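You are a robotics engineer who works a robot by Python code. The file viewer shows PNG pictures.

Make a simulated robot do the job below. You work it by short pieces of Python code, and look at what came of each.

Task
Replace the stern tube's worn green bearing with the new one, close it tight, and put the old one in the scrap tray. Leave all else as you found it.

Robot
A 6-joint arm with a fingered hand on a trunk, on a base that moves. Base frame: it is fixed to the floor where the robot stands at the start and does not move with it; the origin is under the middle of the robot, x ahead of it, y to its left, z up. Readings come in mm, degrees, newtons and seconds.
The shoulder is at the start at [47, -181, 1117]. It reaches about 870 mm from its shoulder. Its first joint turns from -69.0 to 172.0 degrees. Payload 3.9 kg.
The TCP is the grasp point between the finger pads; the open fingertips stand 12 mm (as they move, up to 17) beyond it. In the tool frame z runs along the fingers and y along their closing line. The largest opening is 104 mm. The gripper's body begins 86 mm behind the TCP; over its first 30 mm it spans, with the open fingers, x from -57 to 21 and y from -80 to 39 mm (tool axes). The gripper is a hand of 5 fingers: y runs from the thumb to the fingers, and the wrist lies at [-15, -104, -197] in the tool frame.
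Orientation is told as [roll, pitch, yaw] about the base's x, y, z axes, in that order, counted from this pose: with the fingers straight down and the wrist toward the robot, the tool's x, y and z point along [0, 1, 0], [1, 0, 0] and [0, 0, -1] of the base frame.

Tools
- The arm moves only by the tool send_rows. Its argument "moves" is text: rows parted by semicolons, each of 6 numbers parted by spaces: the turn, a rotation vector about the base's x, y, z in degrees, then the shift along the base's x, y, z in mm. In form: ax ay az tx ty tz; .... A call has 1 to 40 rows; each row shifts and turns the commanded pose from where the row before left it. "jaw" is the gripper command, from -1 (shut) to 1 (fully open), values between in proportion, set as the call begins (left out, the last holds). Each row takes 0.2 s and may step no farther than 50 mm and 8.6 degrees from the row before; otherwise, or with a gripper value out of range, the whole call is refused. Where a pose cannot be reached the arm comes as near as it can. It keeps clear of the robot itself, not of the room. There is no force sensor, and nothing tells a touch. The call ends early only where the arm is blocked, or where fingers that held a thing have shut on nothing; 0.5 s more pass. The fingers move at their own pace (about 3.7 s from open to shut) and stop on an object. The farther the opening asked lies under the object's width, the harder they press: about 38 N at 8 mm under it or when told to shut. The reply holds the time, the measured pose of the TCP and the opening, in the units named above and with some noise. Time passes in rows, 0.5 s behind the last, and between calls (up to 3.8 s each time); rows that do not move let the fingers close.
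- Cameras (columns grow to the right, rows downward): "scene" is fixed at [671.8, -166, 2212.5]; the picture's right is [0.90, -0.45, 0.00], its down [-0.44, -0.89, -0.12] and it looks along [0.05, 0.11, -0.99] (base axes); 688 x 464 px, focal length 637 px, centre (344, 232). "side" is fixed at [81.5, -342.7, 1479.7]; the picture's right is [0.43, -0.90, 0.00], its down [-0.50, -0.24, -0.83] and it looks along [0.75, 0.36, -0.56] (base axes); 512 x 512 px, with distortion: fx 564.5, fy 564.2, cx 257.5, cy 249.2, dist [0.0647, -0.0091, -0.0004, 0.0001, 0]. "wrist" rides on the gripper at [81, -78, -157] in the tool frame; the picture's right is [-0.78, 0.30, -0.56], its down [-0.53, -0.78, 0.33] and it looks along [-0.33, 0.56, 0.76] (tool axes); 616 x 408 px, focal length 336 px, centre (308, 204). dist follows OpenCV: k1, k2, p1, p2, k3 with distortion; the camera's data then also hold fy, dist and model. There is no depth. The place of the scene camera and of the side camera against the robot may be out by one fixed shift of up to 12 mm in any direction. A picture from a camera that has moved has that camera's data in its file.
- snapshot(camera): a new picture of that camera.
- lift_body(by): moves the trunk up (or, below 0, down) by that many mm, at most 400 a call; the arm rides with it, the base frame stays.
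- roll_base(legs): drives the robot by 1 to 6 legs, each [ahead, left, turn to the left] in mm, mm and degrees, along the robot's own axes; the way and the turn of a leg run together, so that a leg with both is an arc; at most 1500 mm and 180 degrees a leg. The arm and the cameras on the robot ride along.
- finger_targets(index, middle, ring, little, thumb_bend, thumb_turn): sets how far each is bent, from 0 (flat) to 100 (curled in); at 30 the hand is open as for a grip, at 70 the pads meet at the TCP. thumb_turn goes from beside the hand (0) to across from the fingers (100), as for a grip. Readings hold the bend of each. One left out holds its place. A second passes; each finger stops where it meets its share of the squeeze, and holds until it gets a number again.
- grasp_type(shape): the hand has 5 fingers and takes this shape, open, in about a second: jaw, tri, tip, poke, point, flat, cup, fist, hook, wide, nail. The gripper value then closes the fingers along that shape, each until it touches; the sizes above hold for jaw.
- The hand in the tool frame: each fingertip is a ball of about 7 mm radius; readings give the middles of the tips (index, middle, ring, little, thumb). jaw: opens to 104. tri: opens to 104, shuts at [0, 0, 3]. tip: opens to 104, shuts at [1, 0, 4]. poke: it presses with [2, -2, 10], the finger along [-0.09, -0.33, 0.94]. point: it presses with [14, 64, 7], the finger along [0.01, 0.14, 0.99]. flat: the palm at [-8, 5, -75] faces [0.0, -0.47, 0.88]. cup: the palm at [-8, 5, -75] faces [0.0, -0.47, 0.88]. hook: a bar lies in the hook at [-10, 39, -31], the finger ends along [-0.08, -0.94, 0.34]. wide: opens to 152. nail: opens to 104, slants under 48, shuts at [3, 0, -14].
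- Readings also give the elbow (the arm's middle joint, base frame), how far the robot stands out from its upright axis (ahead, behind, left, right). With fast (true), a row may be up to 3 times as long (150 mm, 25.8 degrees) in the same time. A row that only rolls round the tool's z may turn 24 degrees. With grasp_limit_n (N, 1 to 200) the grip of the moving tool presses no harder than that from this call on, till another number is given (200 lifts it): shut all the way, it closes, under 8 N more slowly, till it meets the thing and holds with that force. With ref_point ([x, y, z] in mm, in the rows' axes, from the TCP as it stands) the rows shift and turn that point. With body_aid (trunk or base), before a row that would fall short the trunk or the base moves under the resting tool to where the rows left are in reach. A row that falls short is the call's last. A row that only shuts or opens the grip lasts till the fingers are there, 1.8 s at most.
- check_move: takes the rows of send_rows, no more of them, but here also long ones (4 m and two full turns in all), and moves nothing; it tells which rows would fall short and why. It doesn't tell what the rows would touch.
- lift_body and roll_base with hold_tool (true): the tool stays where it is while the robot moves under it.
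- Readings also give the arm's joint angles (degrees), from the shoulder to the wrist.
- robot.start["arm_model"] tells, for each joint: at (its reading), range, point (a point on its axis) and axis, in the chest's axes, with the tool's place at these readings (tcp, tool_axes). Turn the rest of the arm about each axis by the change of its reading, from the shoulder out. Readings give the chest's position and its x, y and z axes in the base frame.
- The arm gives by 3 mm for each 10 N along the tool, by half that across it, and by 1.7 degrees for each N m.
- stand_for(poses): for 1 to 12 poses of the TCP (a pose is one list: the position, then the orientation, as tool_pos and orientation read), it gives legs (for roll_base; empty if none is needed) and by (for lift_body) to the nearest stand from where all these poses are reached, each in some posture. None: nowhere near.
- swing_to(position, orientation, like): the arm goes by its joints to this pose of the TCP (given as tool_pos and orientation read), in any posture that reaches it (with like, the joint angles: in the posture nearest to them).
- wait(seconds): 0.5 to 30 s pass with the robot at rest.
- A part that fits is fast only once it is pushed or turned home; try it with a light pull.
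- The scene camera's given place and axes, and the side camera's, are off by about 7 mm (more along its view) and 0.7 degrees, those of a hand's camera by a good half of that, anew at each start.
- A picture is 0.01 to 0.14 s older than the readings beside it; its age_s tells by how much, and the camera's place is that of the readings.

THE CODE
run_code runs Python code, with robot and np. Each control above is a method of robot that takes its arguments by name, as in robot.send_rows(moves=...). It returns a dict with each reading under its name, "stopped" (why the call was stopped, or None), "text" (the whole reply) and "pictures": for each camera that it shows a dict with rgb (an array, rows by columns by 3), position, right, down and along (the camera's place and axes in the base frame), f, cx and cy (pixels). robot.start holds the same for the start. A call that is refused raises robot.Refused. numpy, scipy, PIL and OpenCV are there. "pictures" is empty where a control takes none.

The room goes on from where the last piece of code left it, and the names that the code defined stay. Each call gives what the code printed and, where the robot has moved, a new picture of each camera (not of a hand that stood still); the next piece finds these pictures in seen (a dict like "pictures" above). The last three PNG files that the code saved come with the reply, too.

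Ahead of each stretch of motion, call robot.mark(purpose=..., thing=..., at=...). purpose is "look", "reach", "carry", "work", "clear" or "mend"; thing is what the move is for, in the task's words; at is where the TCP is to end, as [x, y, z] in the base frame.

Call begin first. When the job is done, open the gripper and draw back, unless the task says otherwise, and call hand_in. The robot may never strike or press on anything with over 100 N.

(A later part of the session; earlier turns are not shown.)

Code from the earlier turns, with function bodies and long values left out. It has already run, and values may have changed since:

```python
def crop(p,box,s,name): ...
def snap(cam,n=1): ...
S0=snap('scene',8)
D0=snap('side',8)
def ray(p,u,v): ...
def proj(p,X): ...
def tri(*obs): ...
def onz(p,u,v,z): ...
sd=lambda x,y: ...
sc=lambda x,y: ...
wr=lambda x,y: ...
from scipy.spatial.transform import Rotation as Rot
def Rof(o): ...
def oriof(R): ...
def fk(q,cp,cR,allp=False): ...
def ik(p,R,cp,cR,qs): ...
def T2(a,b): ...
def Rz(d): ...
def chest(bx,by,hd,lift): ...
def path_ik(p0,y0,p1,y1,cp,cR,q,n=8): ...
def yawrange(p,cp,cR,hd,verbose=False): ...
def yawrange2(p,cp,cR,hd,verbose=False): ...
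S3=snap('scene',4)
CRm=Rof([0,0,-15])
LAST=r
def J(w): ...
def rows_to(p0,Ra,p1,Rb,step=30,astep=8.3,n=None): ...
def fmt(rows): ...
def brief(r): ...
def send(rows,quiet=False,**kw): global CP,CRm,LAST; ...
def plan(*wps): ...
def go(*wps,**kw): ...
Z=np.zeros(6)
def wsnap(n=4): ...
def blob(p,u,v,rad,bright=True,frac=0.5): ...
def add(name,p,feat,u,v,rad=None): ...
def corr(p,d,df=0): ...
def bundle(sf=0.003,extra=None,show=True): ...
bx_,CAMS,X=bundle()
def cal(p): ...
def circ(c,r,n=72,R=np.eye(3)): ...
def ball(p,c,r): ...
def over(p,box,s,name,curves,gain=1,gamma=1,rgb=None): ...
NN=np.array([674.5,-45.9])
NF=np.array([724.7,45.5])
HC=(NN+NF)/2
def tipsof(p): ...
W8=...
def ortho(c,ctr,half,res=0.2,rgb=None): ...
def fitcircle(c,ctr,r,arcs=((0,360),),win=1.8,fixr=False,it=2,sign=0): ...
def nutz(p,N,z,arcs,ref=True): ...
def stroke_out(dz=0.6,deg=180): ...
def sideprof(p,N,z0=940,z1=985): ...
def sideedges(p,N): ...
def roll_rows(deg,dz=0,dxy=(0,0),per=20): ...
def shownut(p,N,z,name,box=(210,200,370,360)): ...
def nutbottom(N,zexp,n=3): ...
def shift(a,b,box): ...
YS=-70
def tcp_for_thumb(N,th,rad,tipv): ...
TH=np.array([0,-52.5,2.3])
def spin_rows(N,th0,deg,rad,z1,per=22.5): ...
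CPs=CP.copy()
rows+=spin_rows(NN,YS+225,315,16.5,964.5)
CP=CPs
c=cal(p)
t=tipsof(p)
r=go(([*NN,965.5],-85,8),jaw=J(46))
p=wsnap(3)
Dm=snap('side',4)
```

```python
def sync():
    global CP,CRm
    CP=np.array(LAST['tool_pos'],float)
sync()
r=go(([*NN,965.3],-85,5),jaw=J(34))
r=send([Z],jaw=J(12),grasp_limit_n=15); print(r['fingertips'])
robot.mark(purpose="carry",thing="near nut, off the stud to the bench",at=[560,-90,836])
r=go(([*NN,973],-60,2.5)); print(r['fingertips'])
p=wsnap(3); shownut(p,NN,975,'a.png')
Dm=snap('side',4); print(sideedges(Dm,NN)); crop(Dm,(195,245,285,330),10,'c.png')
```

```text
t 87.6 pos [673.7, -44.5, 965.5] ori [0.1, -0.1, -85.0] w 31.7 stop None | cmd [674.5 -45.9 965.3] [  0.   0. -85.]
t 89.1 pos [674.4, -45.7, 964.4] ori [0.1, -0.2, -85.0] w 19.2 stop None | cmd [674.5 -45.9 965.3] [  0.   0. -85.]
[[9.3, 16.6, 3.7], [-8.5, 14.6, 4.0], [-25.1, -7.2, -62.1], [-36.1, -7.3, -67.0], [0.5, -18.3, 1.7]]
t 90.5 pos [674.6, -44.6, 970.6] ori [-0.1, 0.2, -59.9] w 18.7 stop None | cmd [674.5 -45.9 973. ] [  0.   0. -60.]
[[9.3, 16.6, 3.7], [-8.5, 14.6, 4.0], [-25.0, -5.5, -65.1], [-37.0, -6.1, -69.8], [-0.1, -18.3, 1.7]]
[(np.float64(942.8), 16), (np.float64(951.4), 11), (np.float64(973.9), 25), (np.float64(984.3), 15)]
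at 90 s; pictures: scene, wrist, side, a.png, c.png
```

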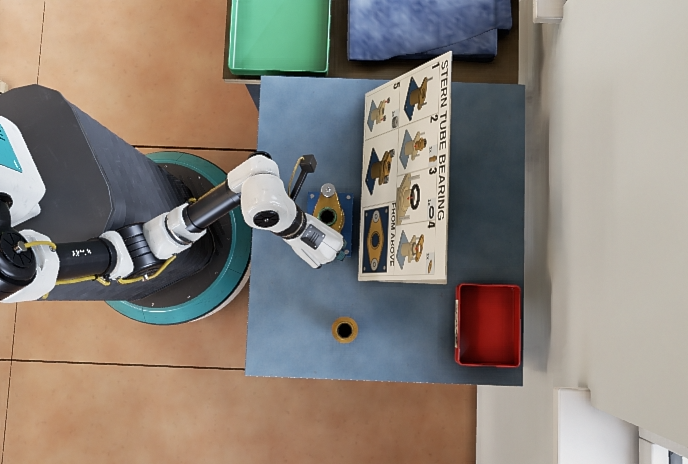

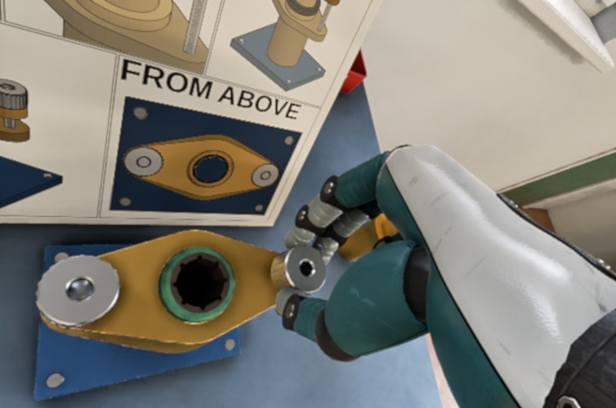

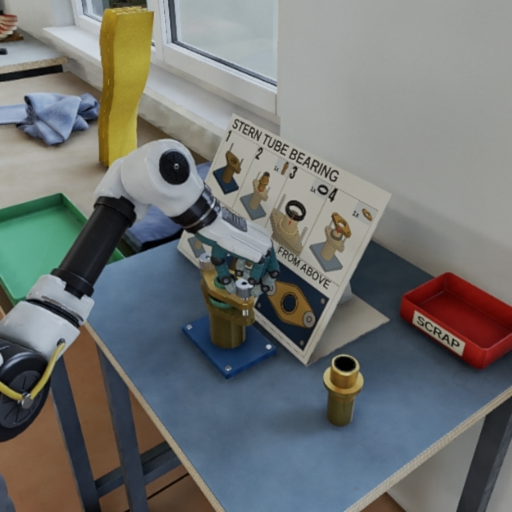

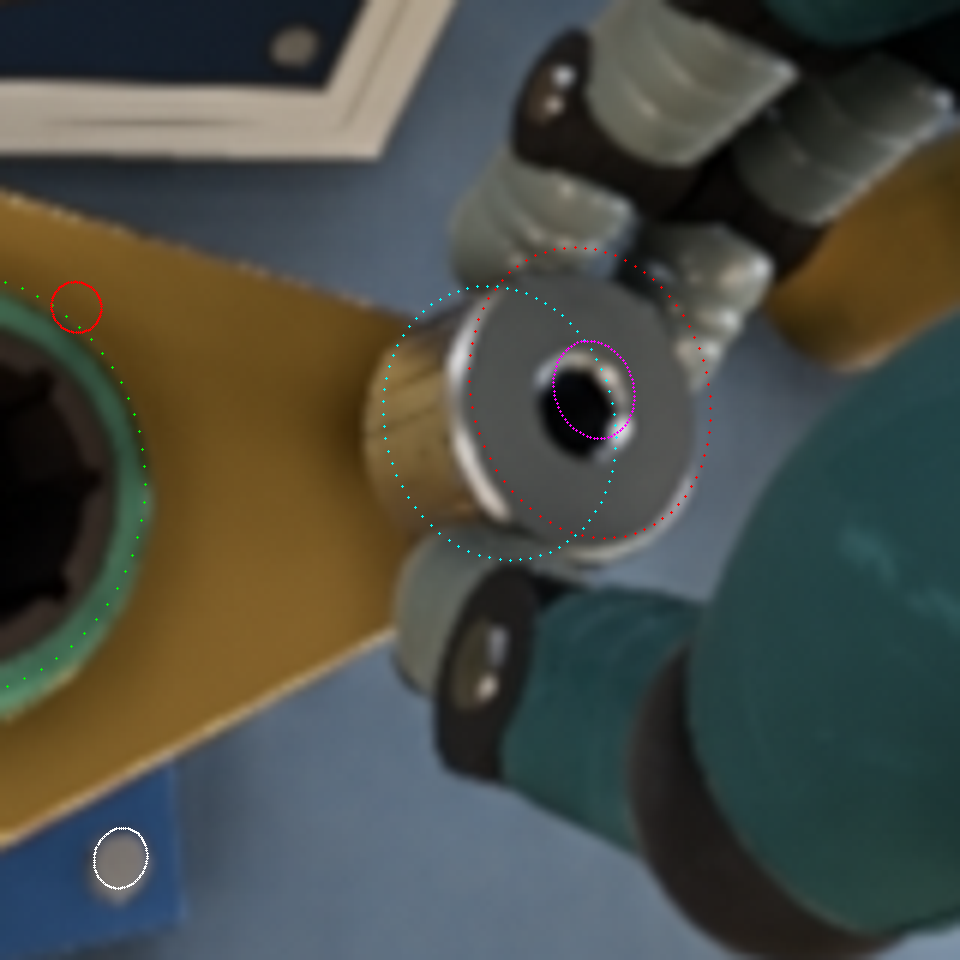

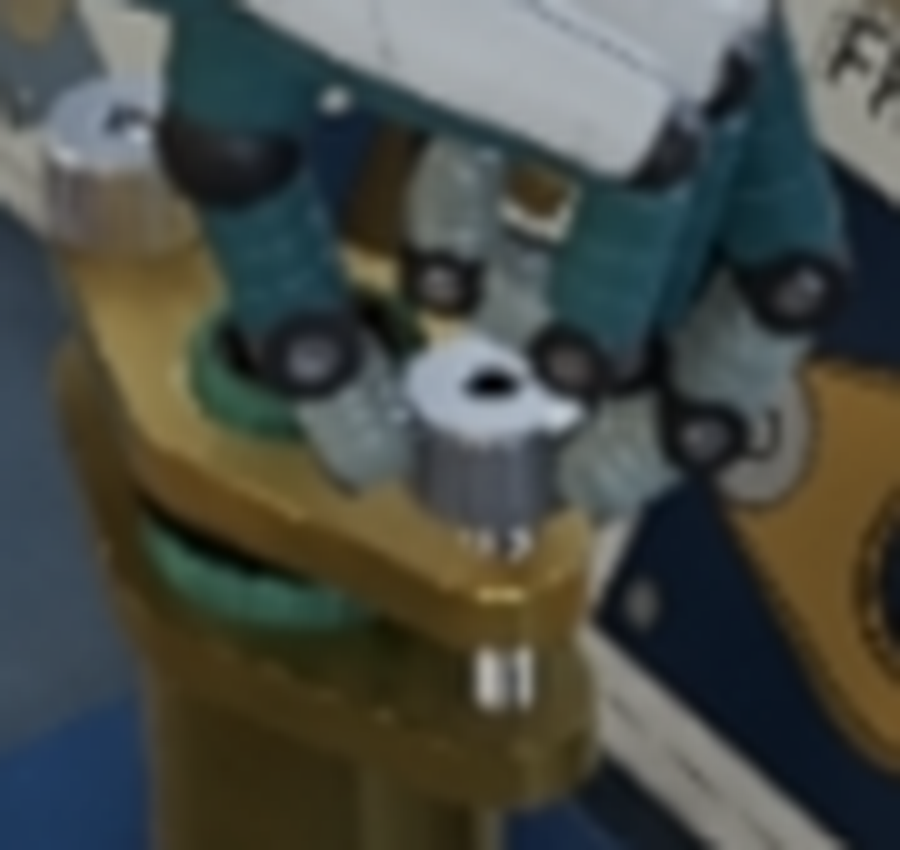

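```python
H=HC.copy(); e2=(NF-NN)/np.linalg.norm(NF-NN); e1=np.array([e2[1],-e2[0]]); YA=np.degrees(np.arctan2(e1[1],e1[0])); print(YA)
PN1=T2(-70,-128); PN2=T2(-60,150)
CP=CP-[0,0,1.2]
wps=[([*NN,985],-55,7),([*T2(-20,-80),985],-50,20),([*T2(-62,-120),935],-42,30),([*PN1,848],-35,30),([*PN1,841],-35,7)]
print(robot.check_move(moves=fmt(plan(*wps)))['text'])
robot.mark(purpose="carry",thing="near nut, to the bench",at=[*PN1,834])
r=go(*wps)
p=wsnap(3); shownut(p,PN1,843.5,'a.png')
Dm=snap('side',4); over(CAMS['D'],(195,245,285,330),10,'c.png',[circ([*NN,962],4),circ([*NN,947.3],4.5)],rgb=Dm['rgb'])
uv=proj(CAMS['D'],[*PN1,835])[0].astype(int); over(CAMS['D'],(uv[0]-40,uv[1]-40,uv[0]+40,uv[1]+40),10,'b.png',[circ([*PN1,843.5],13.4),circ([*PN1,827.5],13.4),circ([*PN1,820],13.4)],rgb=Dm['rgb'])
```

```text
-28.777093179126364
every row is in reach
fingertips at the last pose, as now bent (base frame): [[594.0, -80.0, 836.0], [583.0, -94.0, 836.0], [557.0, -95.0, 905.0], [550.0, -105.0, 910.0], [561.0, -67.0, 838.0]]
t 93.8 pos [576.7, -77.5, 840.1] ori [0.1, 0.2, -35.1] w 18.7 stop None | cmd [576.6 -78.7 841. ] [  0.   0. -35.]
at 94 s; pictures: scene, wrist, side, a.png, c.png, b.png
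```

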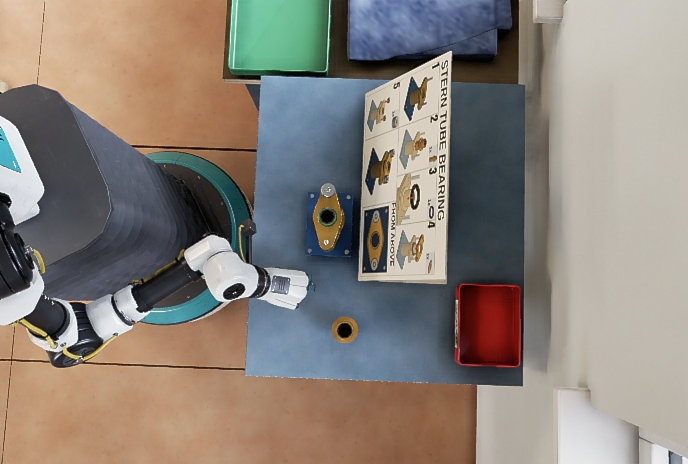

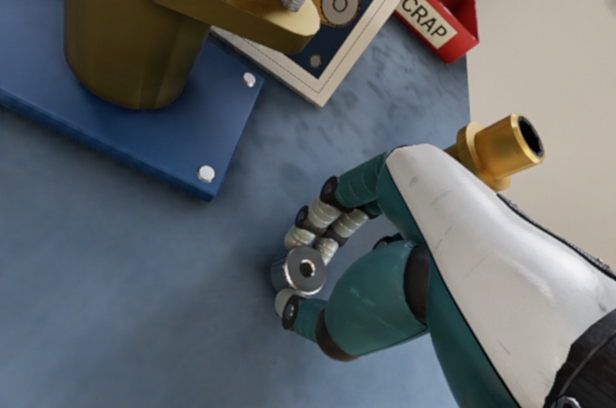

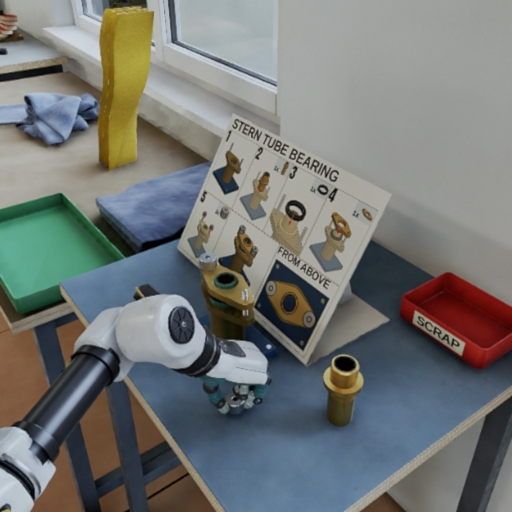

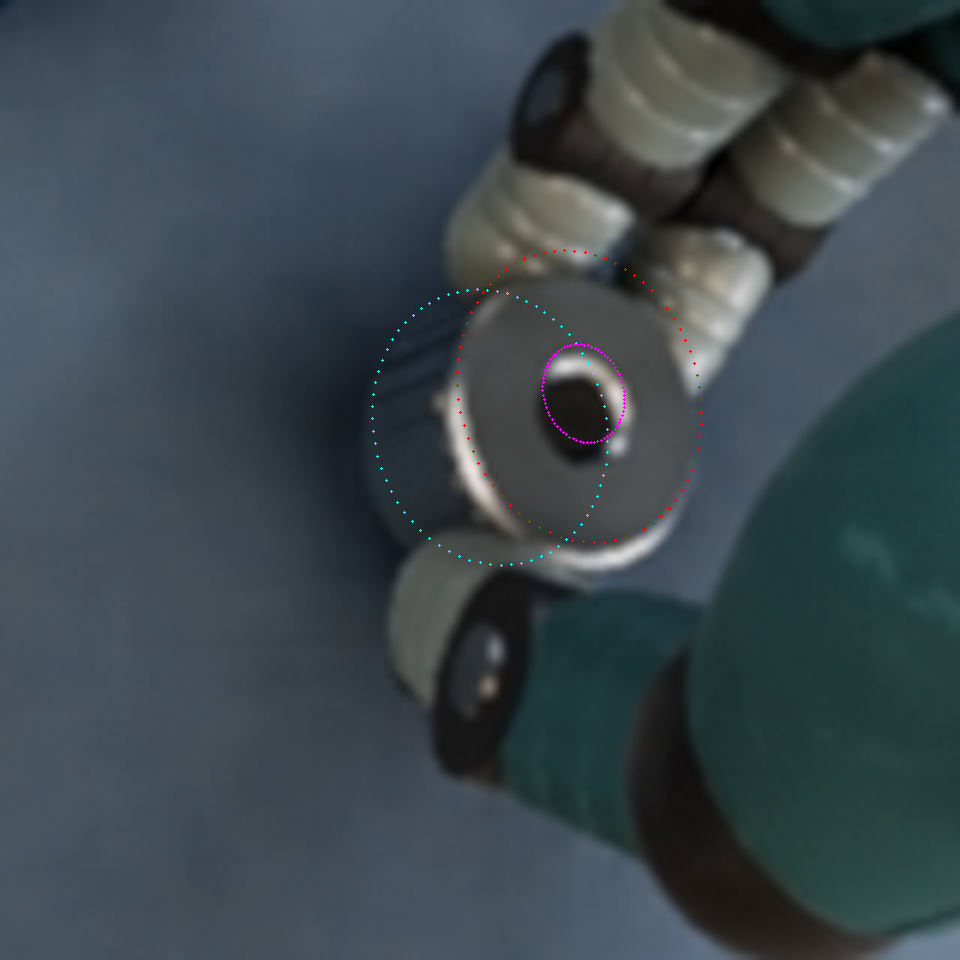

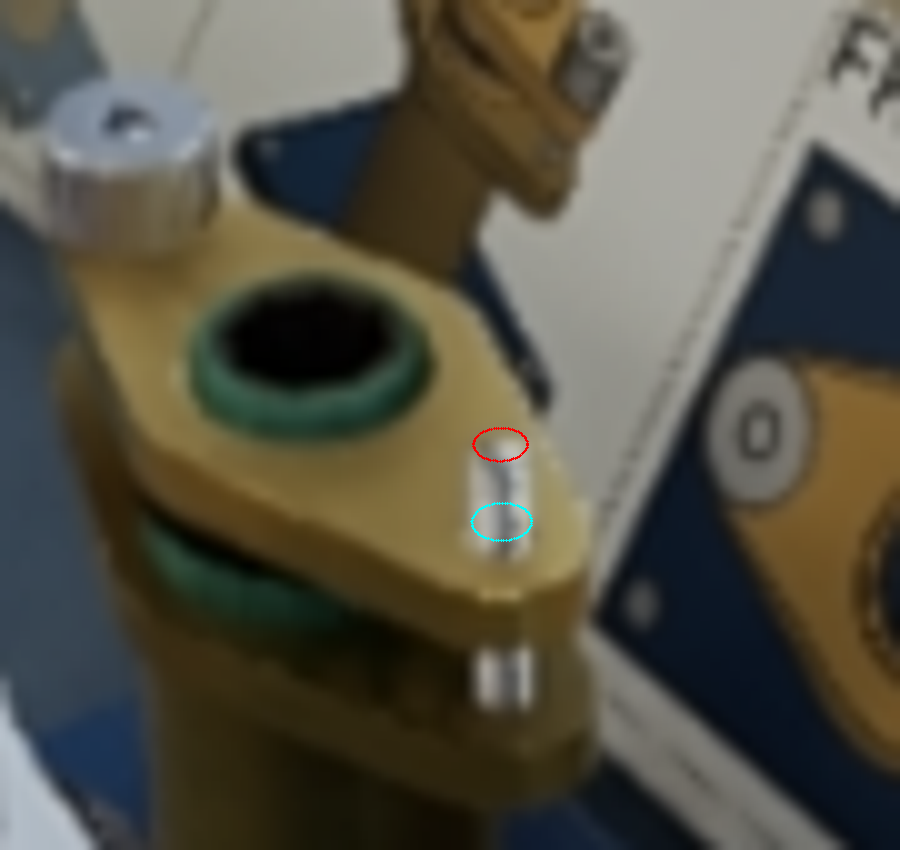

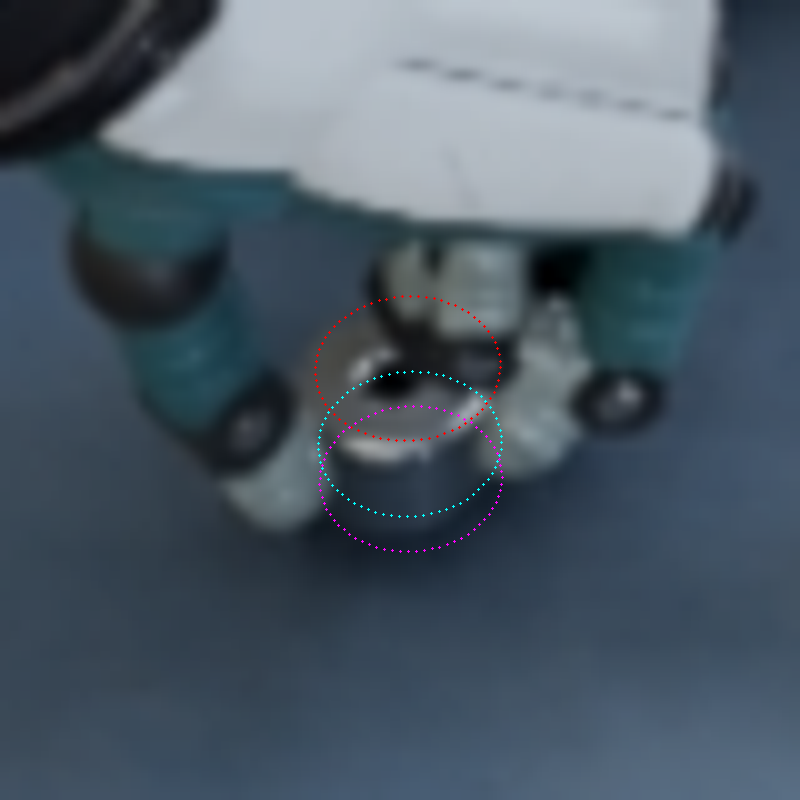

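```python
WN1=p
r=go(([*PN1,835.5],-35,3))
robot.mark(purpose="clear",thing="near nut",at=[*PN1,860])
r=send([Z],jaw=J(40)); WN1b=wsnap(3); shownut(WN1b,PN1,837.7,'a.png')
robot.mark(purpose="reach",thing="far nut",at=[*NF,960])
wps=[([*PN1,865],-35,15),([*T2(-70,-100),965],-45,35),([*T2(-45,-10),992],-65,35),([*NF,985],-88,22),([*NF,976],-88,9)]
r=go(*wps,jaw=J(42))
p=wsnap(3); WF0=p; shownut(p,NF,962.6,'b.png')
Dm=snap('side',4); print(sideedges(Dm,NF),sideedges(D0,NF))
uv=proj(CAMS['D'],[*PN1,835])[0].astype(int); over(CAMS['D'],(uv[0]-30,uv[1]-30,uv[0]+30,uv[1]+30),10,'c.png',[circ([*PN1,837.7],13.4),circ([*PN1,820.2],13.4)],rgb=Dm['rgb'])
```

```text
t 94.5 pos [575.6, -77.9, 835.3] ori [0.0, 0.2, -35.1] w 18.7 stop None | cmd [576.6 -78.7 835.5] [  0.   0. -35.]
t 96.1 pos [575.7, -78.0, 835.2] ori [0.0, 0.2, -35.1] w 39.7 stop None | cmd [576.6 -78.7 835.5] [  0.   0. -35.]
t 98.6 pos [623.3, -17.3, 976.7] ori [0.1, -0.1, -55.5] w 40.8 stop None | cmd [724.7  45.5 976. ] [  0.   0. -88.]
[(np.float64(947.6), 11), (np.float64(951.5), 18)] [(np.float64(945.2), 6), (np.float64(961.8), 16), (np.float64(973.9), 11)]
at 99 s; pictures: scene, wrist, side, a.png, b.png, c.png
```

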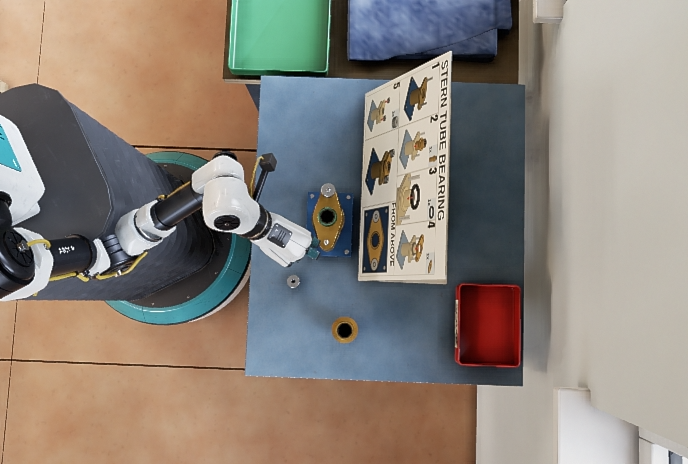

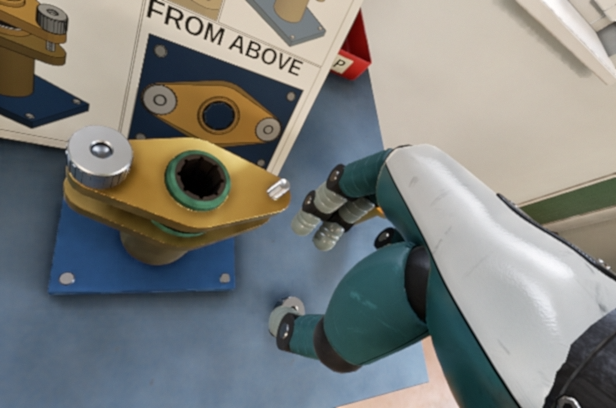

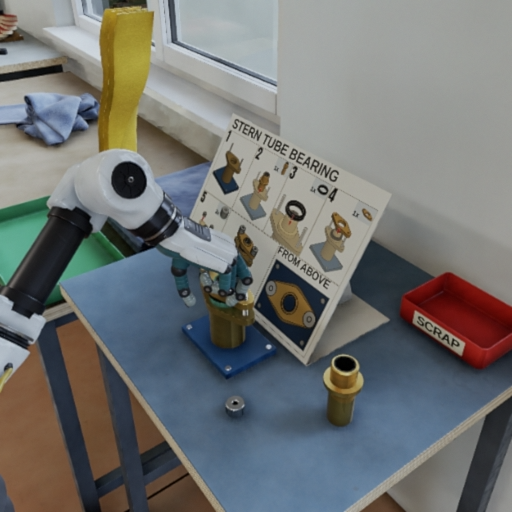

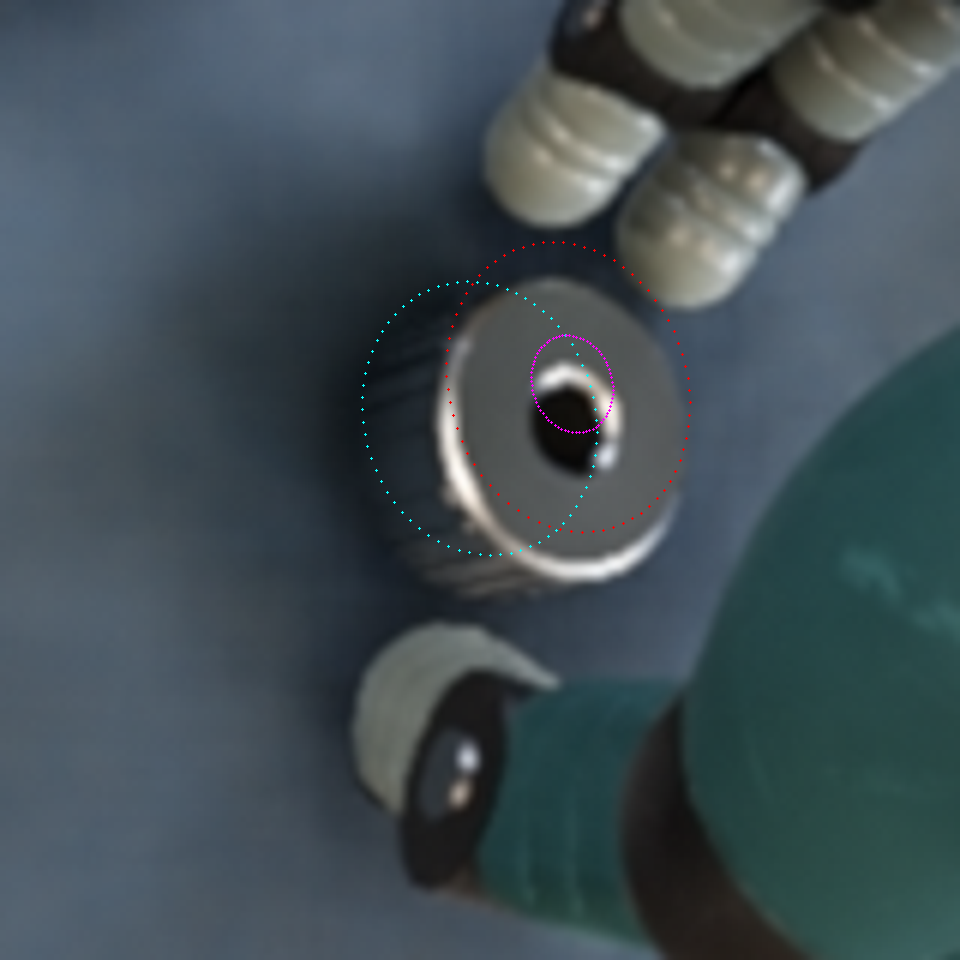

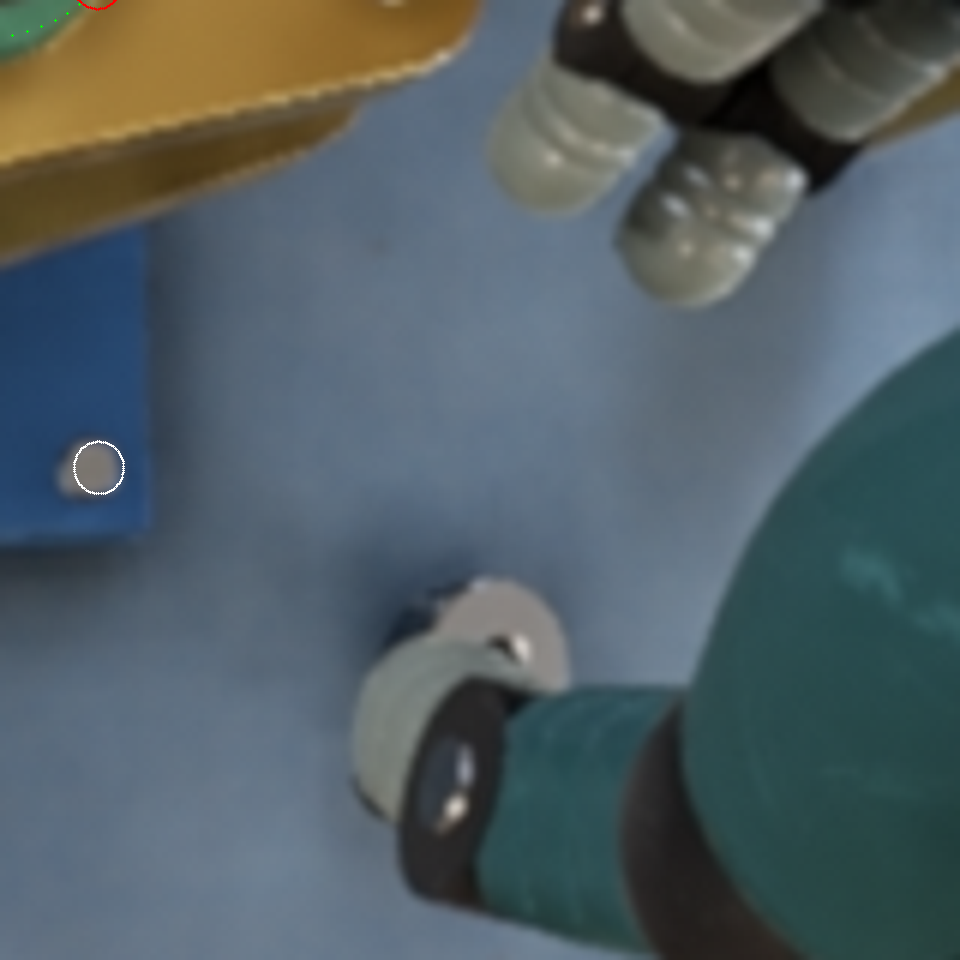

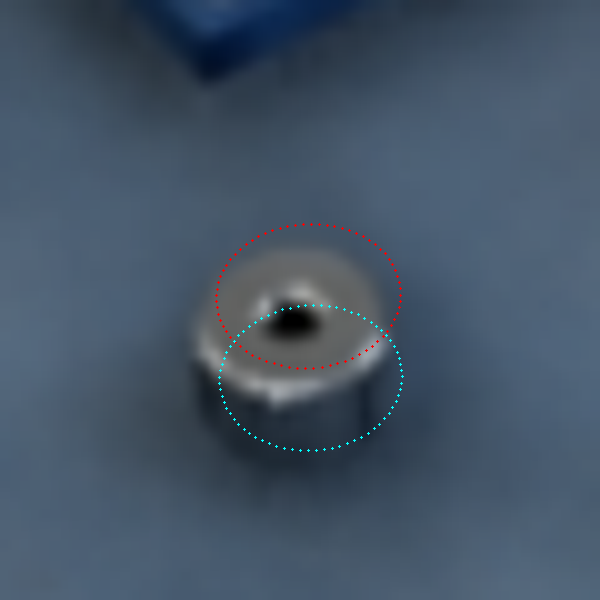

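```python
print(LAST['text']); print([k for k in LAST])
def sync(rot=False):
    global CP,CRm
    CP=np.array(LAST['tool_pos'],float)
    if rot: CRm=Rof(LAST['orientation'])
sync(True)
for wps in ([([660,10,990],-55,25),([*NF,985],-75,22),([*NF,976],-88,9)],[([670,15,988],-60,25),([*NF,982],-88,22)]):
    print(robot.check_move(moves=fmt(plan(*wps)))['text'])
```

```text
t: 98.6
tool_pos: [623.3, -17.3, 976.7]
orientation: [0.1, -0.1, -55.5]
grip_width: 40.8
shape: tri
bend: [54.0, 54.0, 95.0, 96.0, 54.0, 100.0]
fingertips: [[8.1, 27.9, 4.4], [-8.9, 27.8, 4.1], [-24.5, -7.3, -56.4], [-36.5, -8.0, -61.8], [0.1, -28.9, 2.8]]
joint angles: [4.9, -4.6, 0.0, 116.5, -34.3, -95.9, 43.5]
elbow: [294.7, 124.4, 1019.2]
out of reach, approached as far as the arm can: row 7 (row 7: the arm would meet the robot's body; short by 13.0 mm and 3.0 degrees)
joints allow a turn about the tool's z of: [40.0, -150.0]
trunk travel left (down, up): [-446.0, 11.0]
robot x, y, heading: [228.9, 278.2, -0.1]
stands out: [442.0, 302.0, 284.0, 358.0]
chest position: [197.7, 278.5, 1342.8]
chest axes: [[1.0, -0.0018, -0.0009], [0.0018, 1.0, 0.0019], [0.0009, -0.0019, 1.0]]
['stopped', 'text', 't', 'tool_pos', 'orientation', 'grip_width', 'shape', 'bend', 'fingertips', 'joint angles', 'elbow', 'out of reach, approached as far as the arm can', "joints allow a turn about the tool's z of", 'trunk travel left (down, up)', 'robot x, y, heading', 'stands out', 'chest position', 'chest axes', 'pictures']
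would fall short: row 3, 4, 5, 6, 7, 8 (row 3: the arm would meet the robot's body; short by 18.0 mm and 5.0 degrees; the last pose is in reach with the trunk moved by -100.0 mm; with body_aid the robot looks for a place from which the rows are in reach)
fingertips at the last pose, as now bent (base frame): [[735.0, 18.0, 975.0], [718.0, 17.0, 975.0], [701.0, 51.0, 1035.0], [690.0, 52.0, 1041.0], [725.0, 74.0, 976.0]]
would fall short: row 3, 4, 5, 6, 7 (row 3: the arm would meet the robot's body; short by 16.0 mm and 1.0 degrees; no clear posture reaches the last pose from here; it does with the base 71.0 mm ahead and 71.0 to the left; it does with the tool turned by [15.0, 1.0, 0.0] degrees about the base axes; with body_aid the robot looks for a place from which the rows are in reach)
fingertips at the last pose, as now bent (base frame): [[735.0, 17.0, 981.0], [718.0, 17.0, 981.0], [701.0, 51.0, 1041.0], [690.0, 52.0, 1047.0], [725.0, 74.0, 982.0]]
at 99 s; pictures: scene, wrist, side
```

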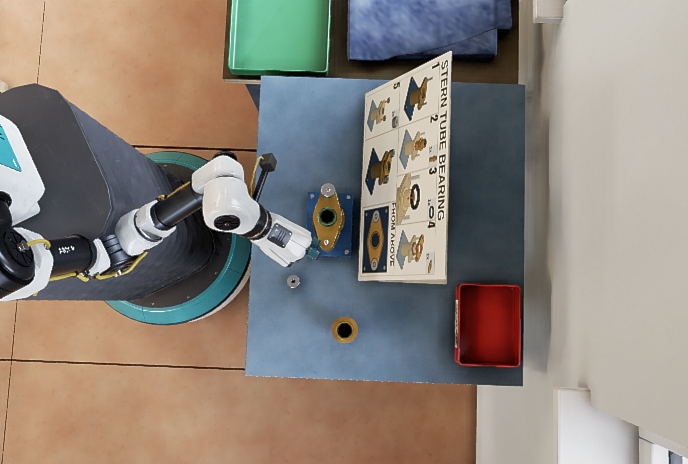

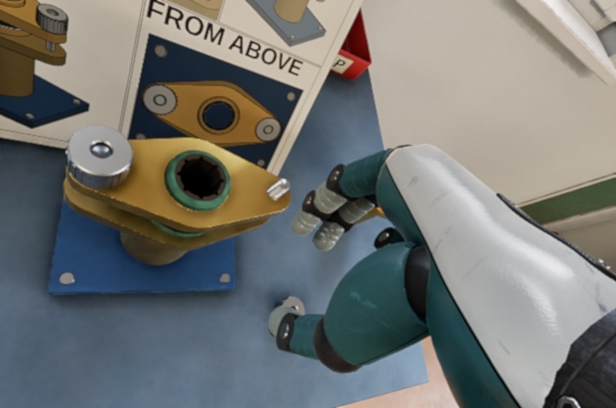

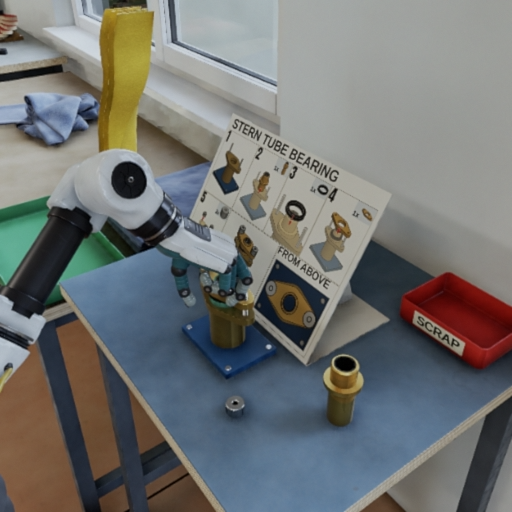

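```python
def ok(rows):
    t=robot.check_move(moves=fmt(rows))['text']; return t.startswith('every row'),t.split('\n')[0]
for y in (-50,-60,-70,-80,95,100,105):
    print(y,ok(plan(([670,15,988],-30,50),([*NF,965],-20,50),([*NF,965],y,50)))[1][:130])
cpn=np.array(LAST['chest position']); cRn=np.array(LAST['chest axes']).T
for d in ([0,0,0],[0,70,0],[-20,70,0],[0,90,0]):
    for N in (NN,NF):
        out=[]
        for y,qs in ((-92,[24,-4,0,87,-42,-105,75]),(-55,[14,-4,0,100,-30,-95,45]),(95,[26,31,0,86,70,-110,-79])):
            q,e=ik(np.array([*N,966]),Rof([0,0,y]),cpn+d,cRn,qs); out.append((q[[0,1,3,5]].round().tolist(),round(e,1),(fk(q,cpn,cRn,True)[2][3]).round().tolist()[:2]))
        print(d,out)
```

```text
-50 would fall short: row 1, 2, 3, 9, 10 (row 1: the arm would meet the robot's body; short by 10.0 mm and 4.0 degrees; another postur
-60 would fall short: row 1, 2, 3, 8, 9, 10, 11 (row 1: the arm would meet the robot's body; short by 10.0 mm and 4.0 degrees; another
-70 would fall short: row 1, 2, 3, 9, 10, 11, 12, 13 (row 1: the arm would meet the robot's body; short by 10.0 mm and 4.0 degrees; an
-80 would fall short: row 1, 2, 3, 9, 10, 11, 12, 13, 14 (row 1: the arm would meet the robot's body; short by 10.0 mm and 4.0 degrees
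95 would fall short: row 1, 2, 3 (row 1: the arm would meet the robot's body; short by 10.0 mm and 4.0 degrees; another posture of th
100 would fall short: row 1, 2, 3 (row 1: the arm would meet the robot's body; short by 10.0 mm and 4.0 degrees; another posture of th
105 would fall short: row 1, 2, 3 (row 1: the arm would meet the robot's body; short by 10.0 mm and 4.0 degrees; another posture of th
[0, 0, 0] [([21.0, -1.0, 90.0, -108.0], np.float64(0.0), [384.0, 107.0]), ([12.0, 3.0, 105.0, -93.0], np.float64(0.0), [331.0, 82.0]), ([29.0, 30.0, 83.0, -113.0], np.float64(0.0), [398.0, -67.0])]
[0, 0, 0] [([29.0, -13.0, 75.0, -105.0], np.float64(0.0), [421.0, 175.0]), ([20.0, -13.0, 92.0, -88.0], np.float64(0.0), [372.0, 173.0]), ([36.0, 15.0, 78.0, -114.0], np.float64(0.0), [448.0, 15.0])]
[0, 70, 0] [([21.0, 10.0, 89.0, -107.0], np.float64(0.0), [382.0, 44.0]), ([10.0, 17.0, 104.0, -92.0], np.float64(0.0), [322.0, 2.0]), ([34.0, 36.0, 70.0, -114.0], np.float64(0.0), [410.0, -92.0])]
[0, 70, 0] [([29.0, -4.0, 77.0, -104.0], np.float64(0.0), [424.0, 123.0]), ([20.0, -1.0, 94.0, -90.0], np.float64(0.0), [375.0, 106.0]), ([39.0, 22.0, 69.0, -113.0], np.float64(0.0), [452.0, -26.0])]
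[-20, 70, 0] [([25.0, 9.0, 84.0, -105.0], np.float64(0.0), [399.0, 48.0]), ([14.0, 16.0, 99.0, -91.0], np.float64(0.0), [342.0, 10.0]), ([40.0, 33.0, 62.0, -114.0], np.float64(0.0), [436.0, -78.0])]
[-20, 70, 0] [([33.0, -4.0, 71.0, -103.0], np.float64(0.0), [440.0, 122.0]), ([23.0, -1.0, 89.0, -89.0], np.float64(0.0), [391.0, 106.0]), ([44.0, 21.0, 60.0, -112.0], np.float64(0.0), [474.0, -16.0])]
[0, 90, 0] [([21.0, 13.0, 88.0, -106.0], np.float64(0.0), [381.0, 27.0]), ([10.0, 21.0, 103.0, -91.0], np.float64(0.0), [319.0, -19.0]), ([36.0, 36.0, 65.0, -114.0], np.float64(0.0), [417.0, -96.0])]
[0, 90, 0] [([29.0, -1.0, 77.0, -104.0], np.float64(0.0), [425.0, 107.0]), ([20.0, 2.0, 94.0, -90.0], np.float64(0.0), [375.0, 87.0]), ([41.0, 24.0, 65.0, -113.0], np.float64(0.0), [455.0, -35.0])]
at 99 s; pictures: scene, wrist, side
```

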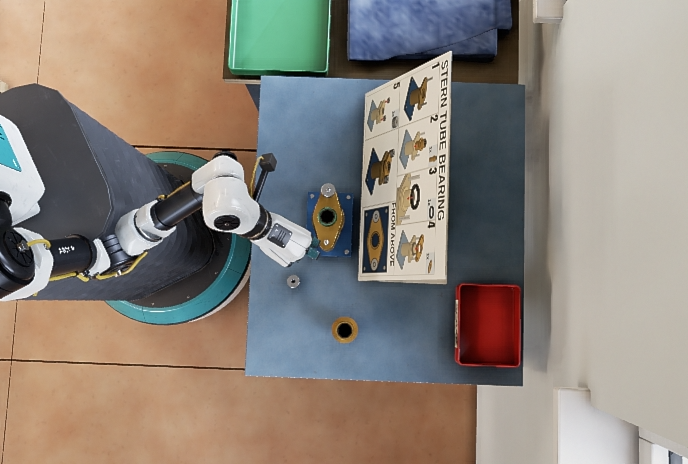

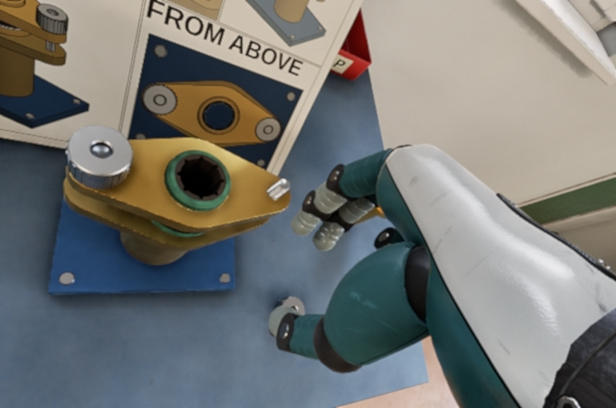

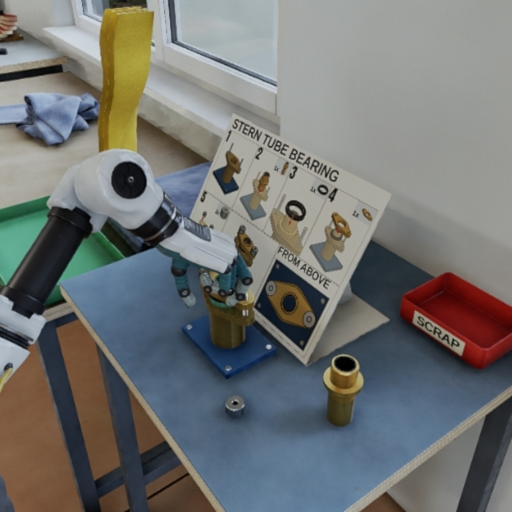

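```python
def send(rows,quiet=False,check=True,**kw):
    global CP,CRm,LAST
    if check and np.abs(np.array(rows)).max()>0:
        good,t=ok(rows)
        if not good: raise RuntimeError(t)
    r=robot.send_rows(moves=fmt(rows),**kw)
    for x in rows:
        CRm=Rot.from_rotvec(x[:3],degrees=True).as_matrix()@CRm; CP=CP+x[3:]
    LAST=r
    if not quiet: brief(r)
    if r['stopped'] or 'out of reach' in r['text']:
        print(r['text']); raise RuntimeError('ended early')
    return r
robot.mark(purpose="reach",thing="far nut",at=[*NF,960])
LAST=robot.roll_base(legs=[[0,80,0]]); print(LAST['text']); sync(True)
r=go(([670,55,984],-65,25),([*NF,982],-88,20),([*NF,976],-88,6))
p=wsnap(3); WF1=p; shownut(p,NF,962.6,'b.png')
```

```text
t: 100.8
tool_pos: [626.2, 46.8, 979.7]
orientation: [0.6, -0.3, -55.5]
grip_width: 40.8
shape: tri
bend: [54.0, 54.0, 95.0, 96.0, 54.0, 100.0]
fingertips: [[8.1, 27.9, 4.4], [-8.9, 27.8, 4.1], [-24.5, -7.3, -56.4], [-36.5, -8.0, -61.8], [0.1, -28.9, 2.8]]
joint angles: [5.5, -4.8, 0.0, 116.5, -34.4, -96.0, 43.3]
elbow: [298.9, 190.8, 1018.4]
trunk travel left (down, up): [-447.0, 11.0]
robot x, y, heading: [225.2, 341.6, 0.1]
stands out: [445.0, 302.0, 285.0, 357.0]
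chest position: [196.8, 340.7, 1342.9]
chest axes: [[1.0, -0.0016, -0.0009], [0.0016, 1.0, 0.0014], [0.0009, -0.0014, 1.0]]
stopped in leg 1: the robot was blocked; the commanded pose is now the measured one
t 103.1 pos [722.2, 43.4, 975.2] ori [0.1, 0.1, -87.9] w 40.8 stop None | cmd [724.7  45.5 976. ] [  0.   0. -88.]
at 103 s; pictures: scene, wrist, side, b.png
```

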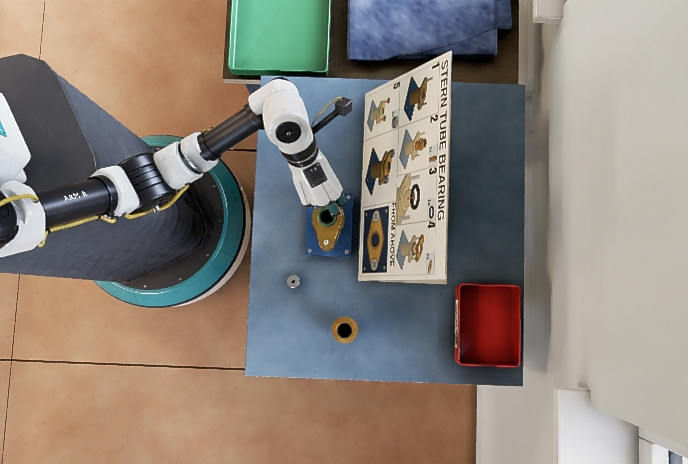

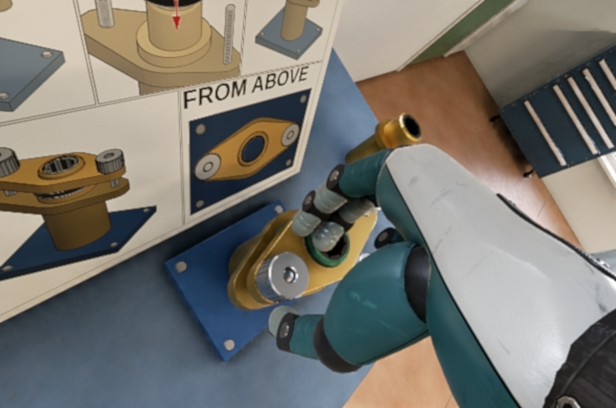

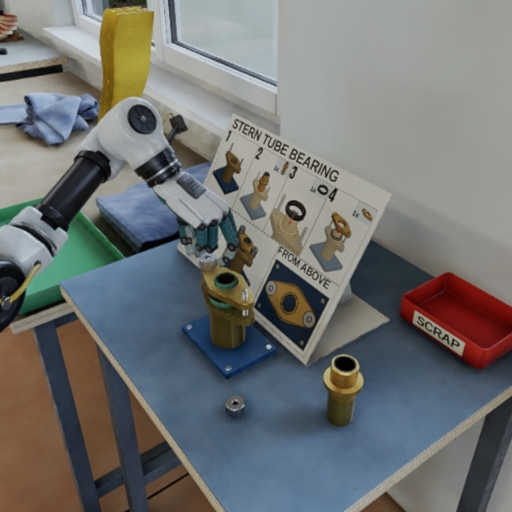

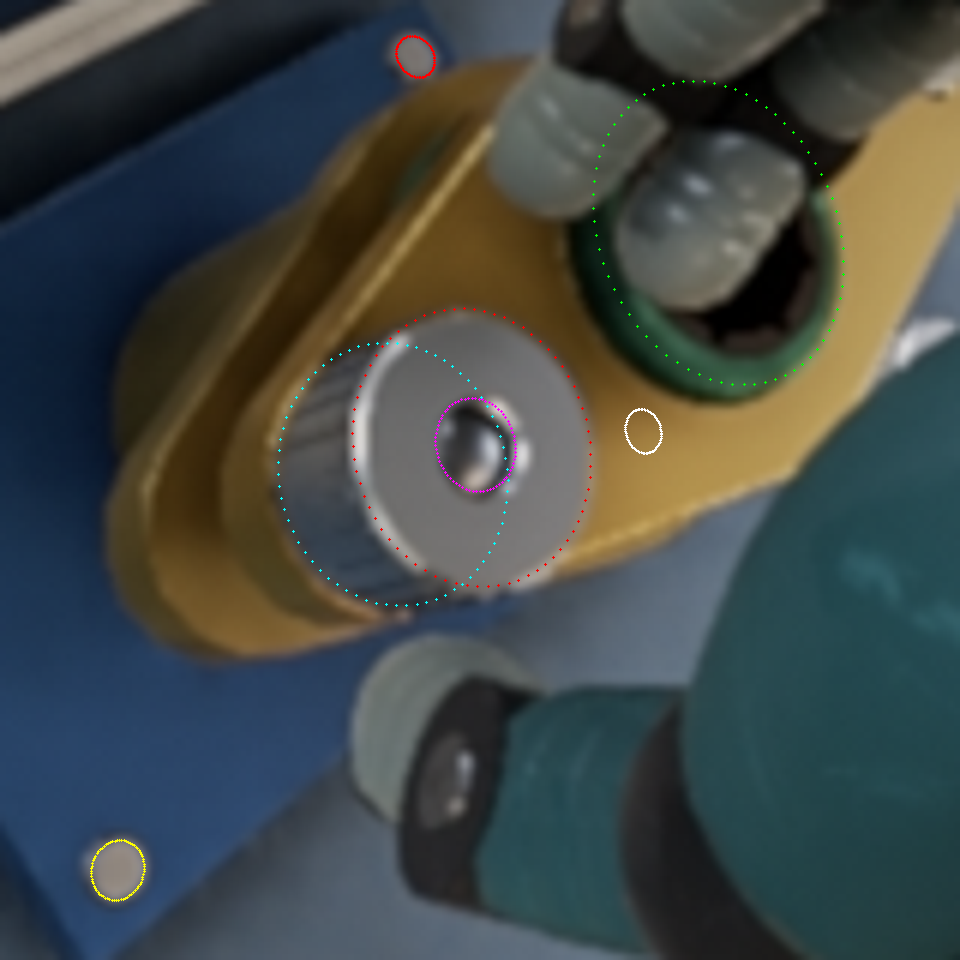

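```python
Sn=snap('scene',4); Dn=snap('side',4)
a=np.hstack([S0['rgb'][0:340,0:280],S3['rgb'][0:340,0:280],Sn['rgb'][0:340,0:280]]); crop(a,(0,0,840,340),2,'a.png')
crop(S0,(0,60,50,120),14,'b.png')
crop(W8,(0,0,616,210),2.5,'c.png')
print(shift(D0,Dn,(218,352,250,380)),shift(D0,Dn,(400,270,510,370)),shift(S0,Sn,(225,0,340,70)),shift(S0,Sn,(362,150,450,285)))
for z in (0,400,800,1000,1200): print(onz(S0,8,88,z).round())
```

```text
(array([-0.14,  0.  ], dtype=float32), 0.974) (array([ 0.14, -0.07], dtype=float32), 0.596) (array([ 0.05, -0.16], dtype=float32), 0.991) (array([0.02, 0.03], dtype=float32), 0.995)
[ -60. 1074.    0.]
[ 73. 850. 400.]
[205. 626. 800.]
[ 271.  514. 1000.]
[ 337.  402. 1200.]
at 103 s; pictures: a.png, b.png, c.png
```

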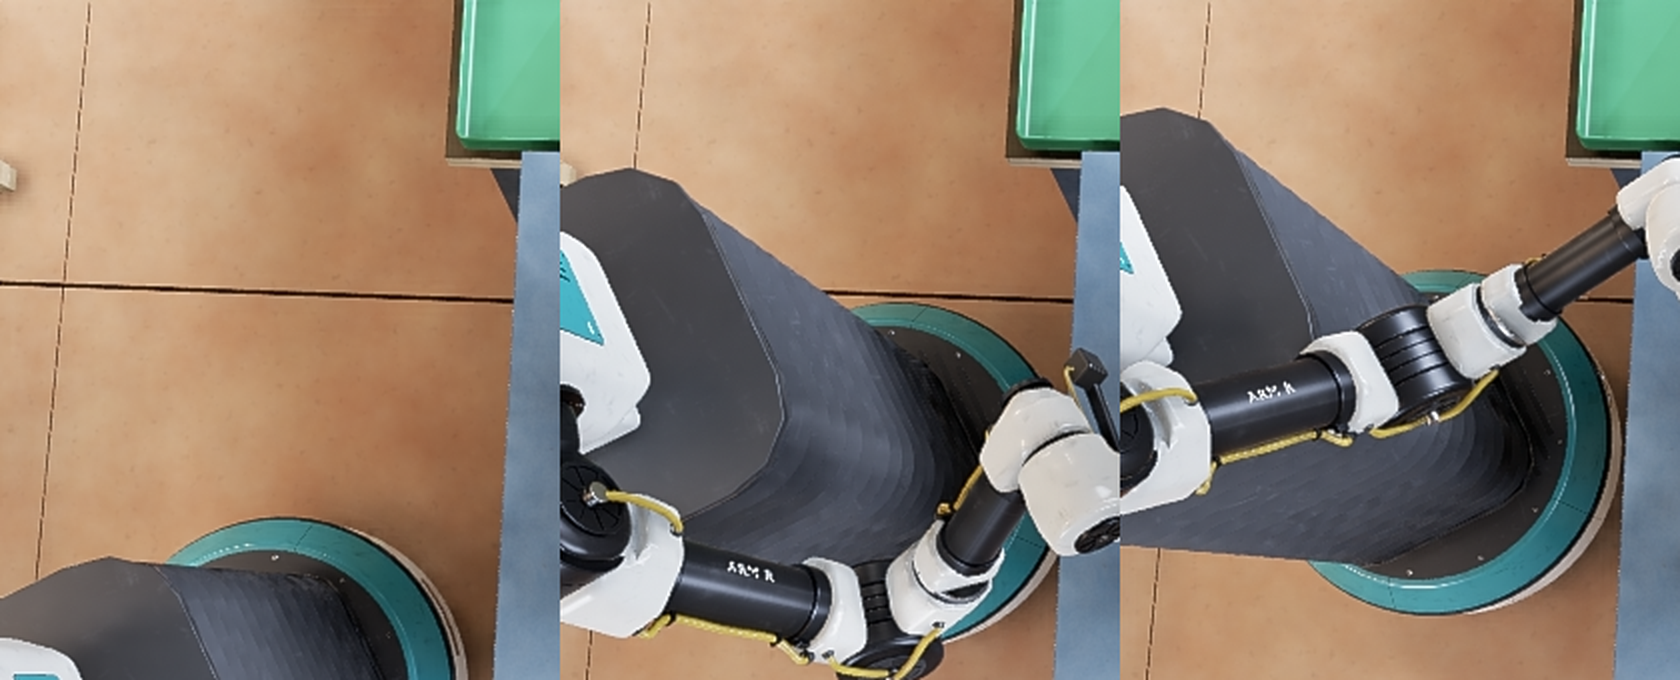

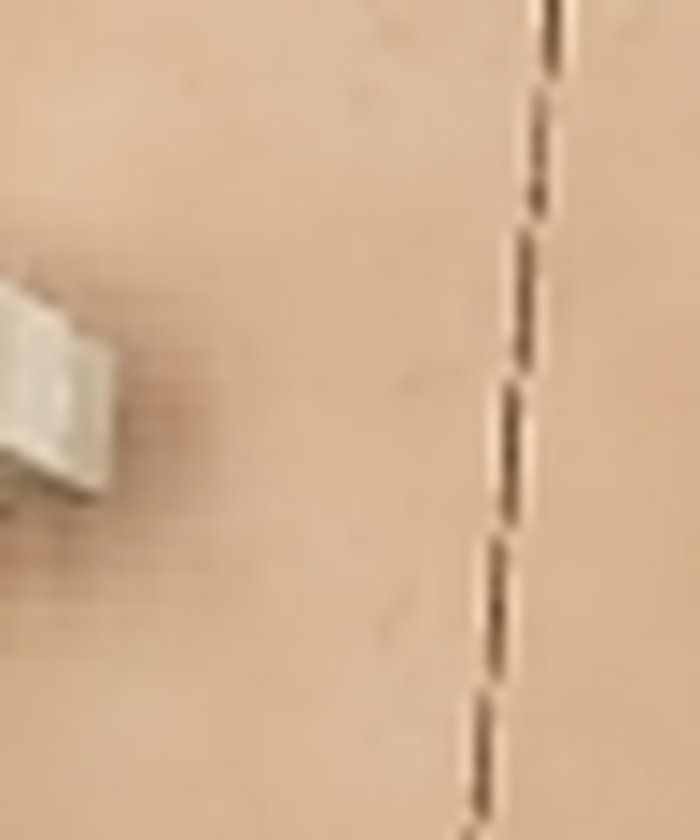

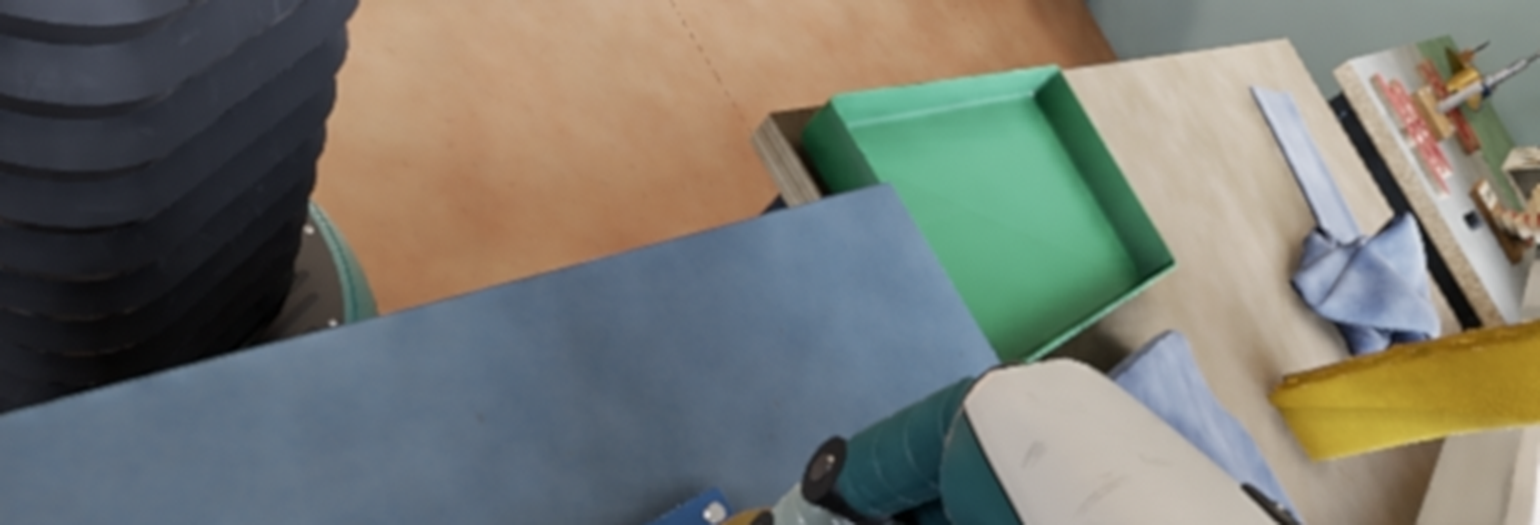

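```python
sync(); CRm=Rof([0,0,-88])
r=go(([*NF,970],-90,6),([*NF,960.8],-92,5),jaw=J(38))
p=wsnap(2); WF2=p; shownut(p,NF,962.6,'a.png')
def blend(k=0.5):
    global CP
    CP=CP+k*(np.array(LAST['tool_pos'])-CP)
blend()
robot.mark(purpose="work",thing="unscrew the far nut",at=[*NF,966])
r=send([Z,Z]+roll_rows(186,961.4-CP[2],NF-CP[:2],per=16),jaw=J(12),grasp_limit_n=200); print(r['joint angles'])
p=wsnap(2); shownut(p,NF,963.2,'b.png')
Dm=snap('side',4); print(sideedges(Dm,NF)); crop(Dm,(175,225,265,310),10,'c.png')
```

```text
t 104.4 pos [724.7, 46.1, 961.4] ori [-0.1, 0.3, -92.2] w 36.9 stop None | cmd [724.7  45.5 960.8] [  0.   0. -92.]
t 108.8 pos [720.4, 60.6, 966.2] ori [-0.2, -0.8, 94.7] w 10.3 stop None | cmd [724.7  45.5 961.4] [ 0.  0. 94.]
[37.2, 20.9, 0.0, 72.8, 58.9, -113.0, -85.2]
[(np.float64(945.2), 6), (np.float64(960.4), 7), (np.float64(967.5), 7), (np.float64(974.1), 8)]
at 109 s; pictures: scene, wrist, side, a.png, b.png, c.png
```

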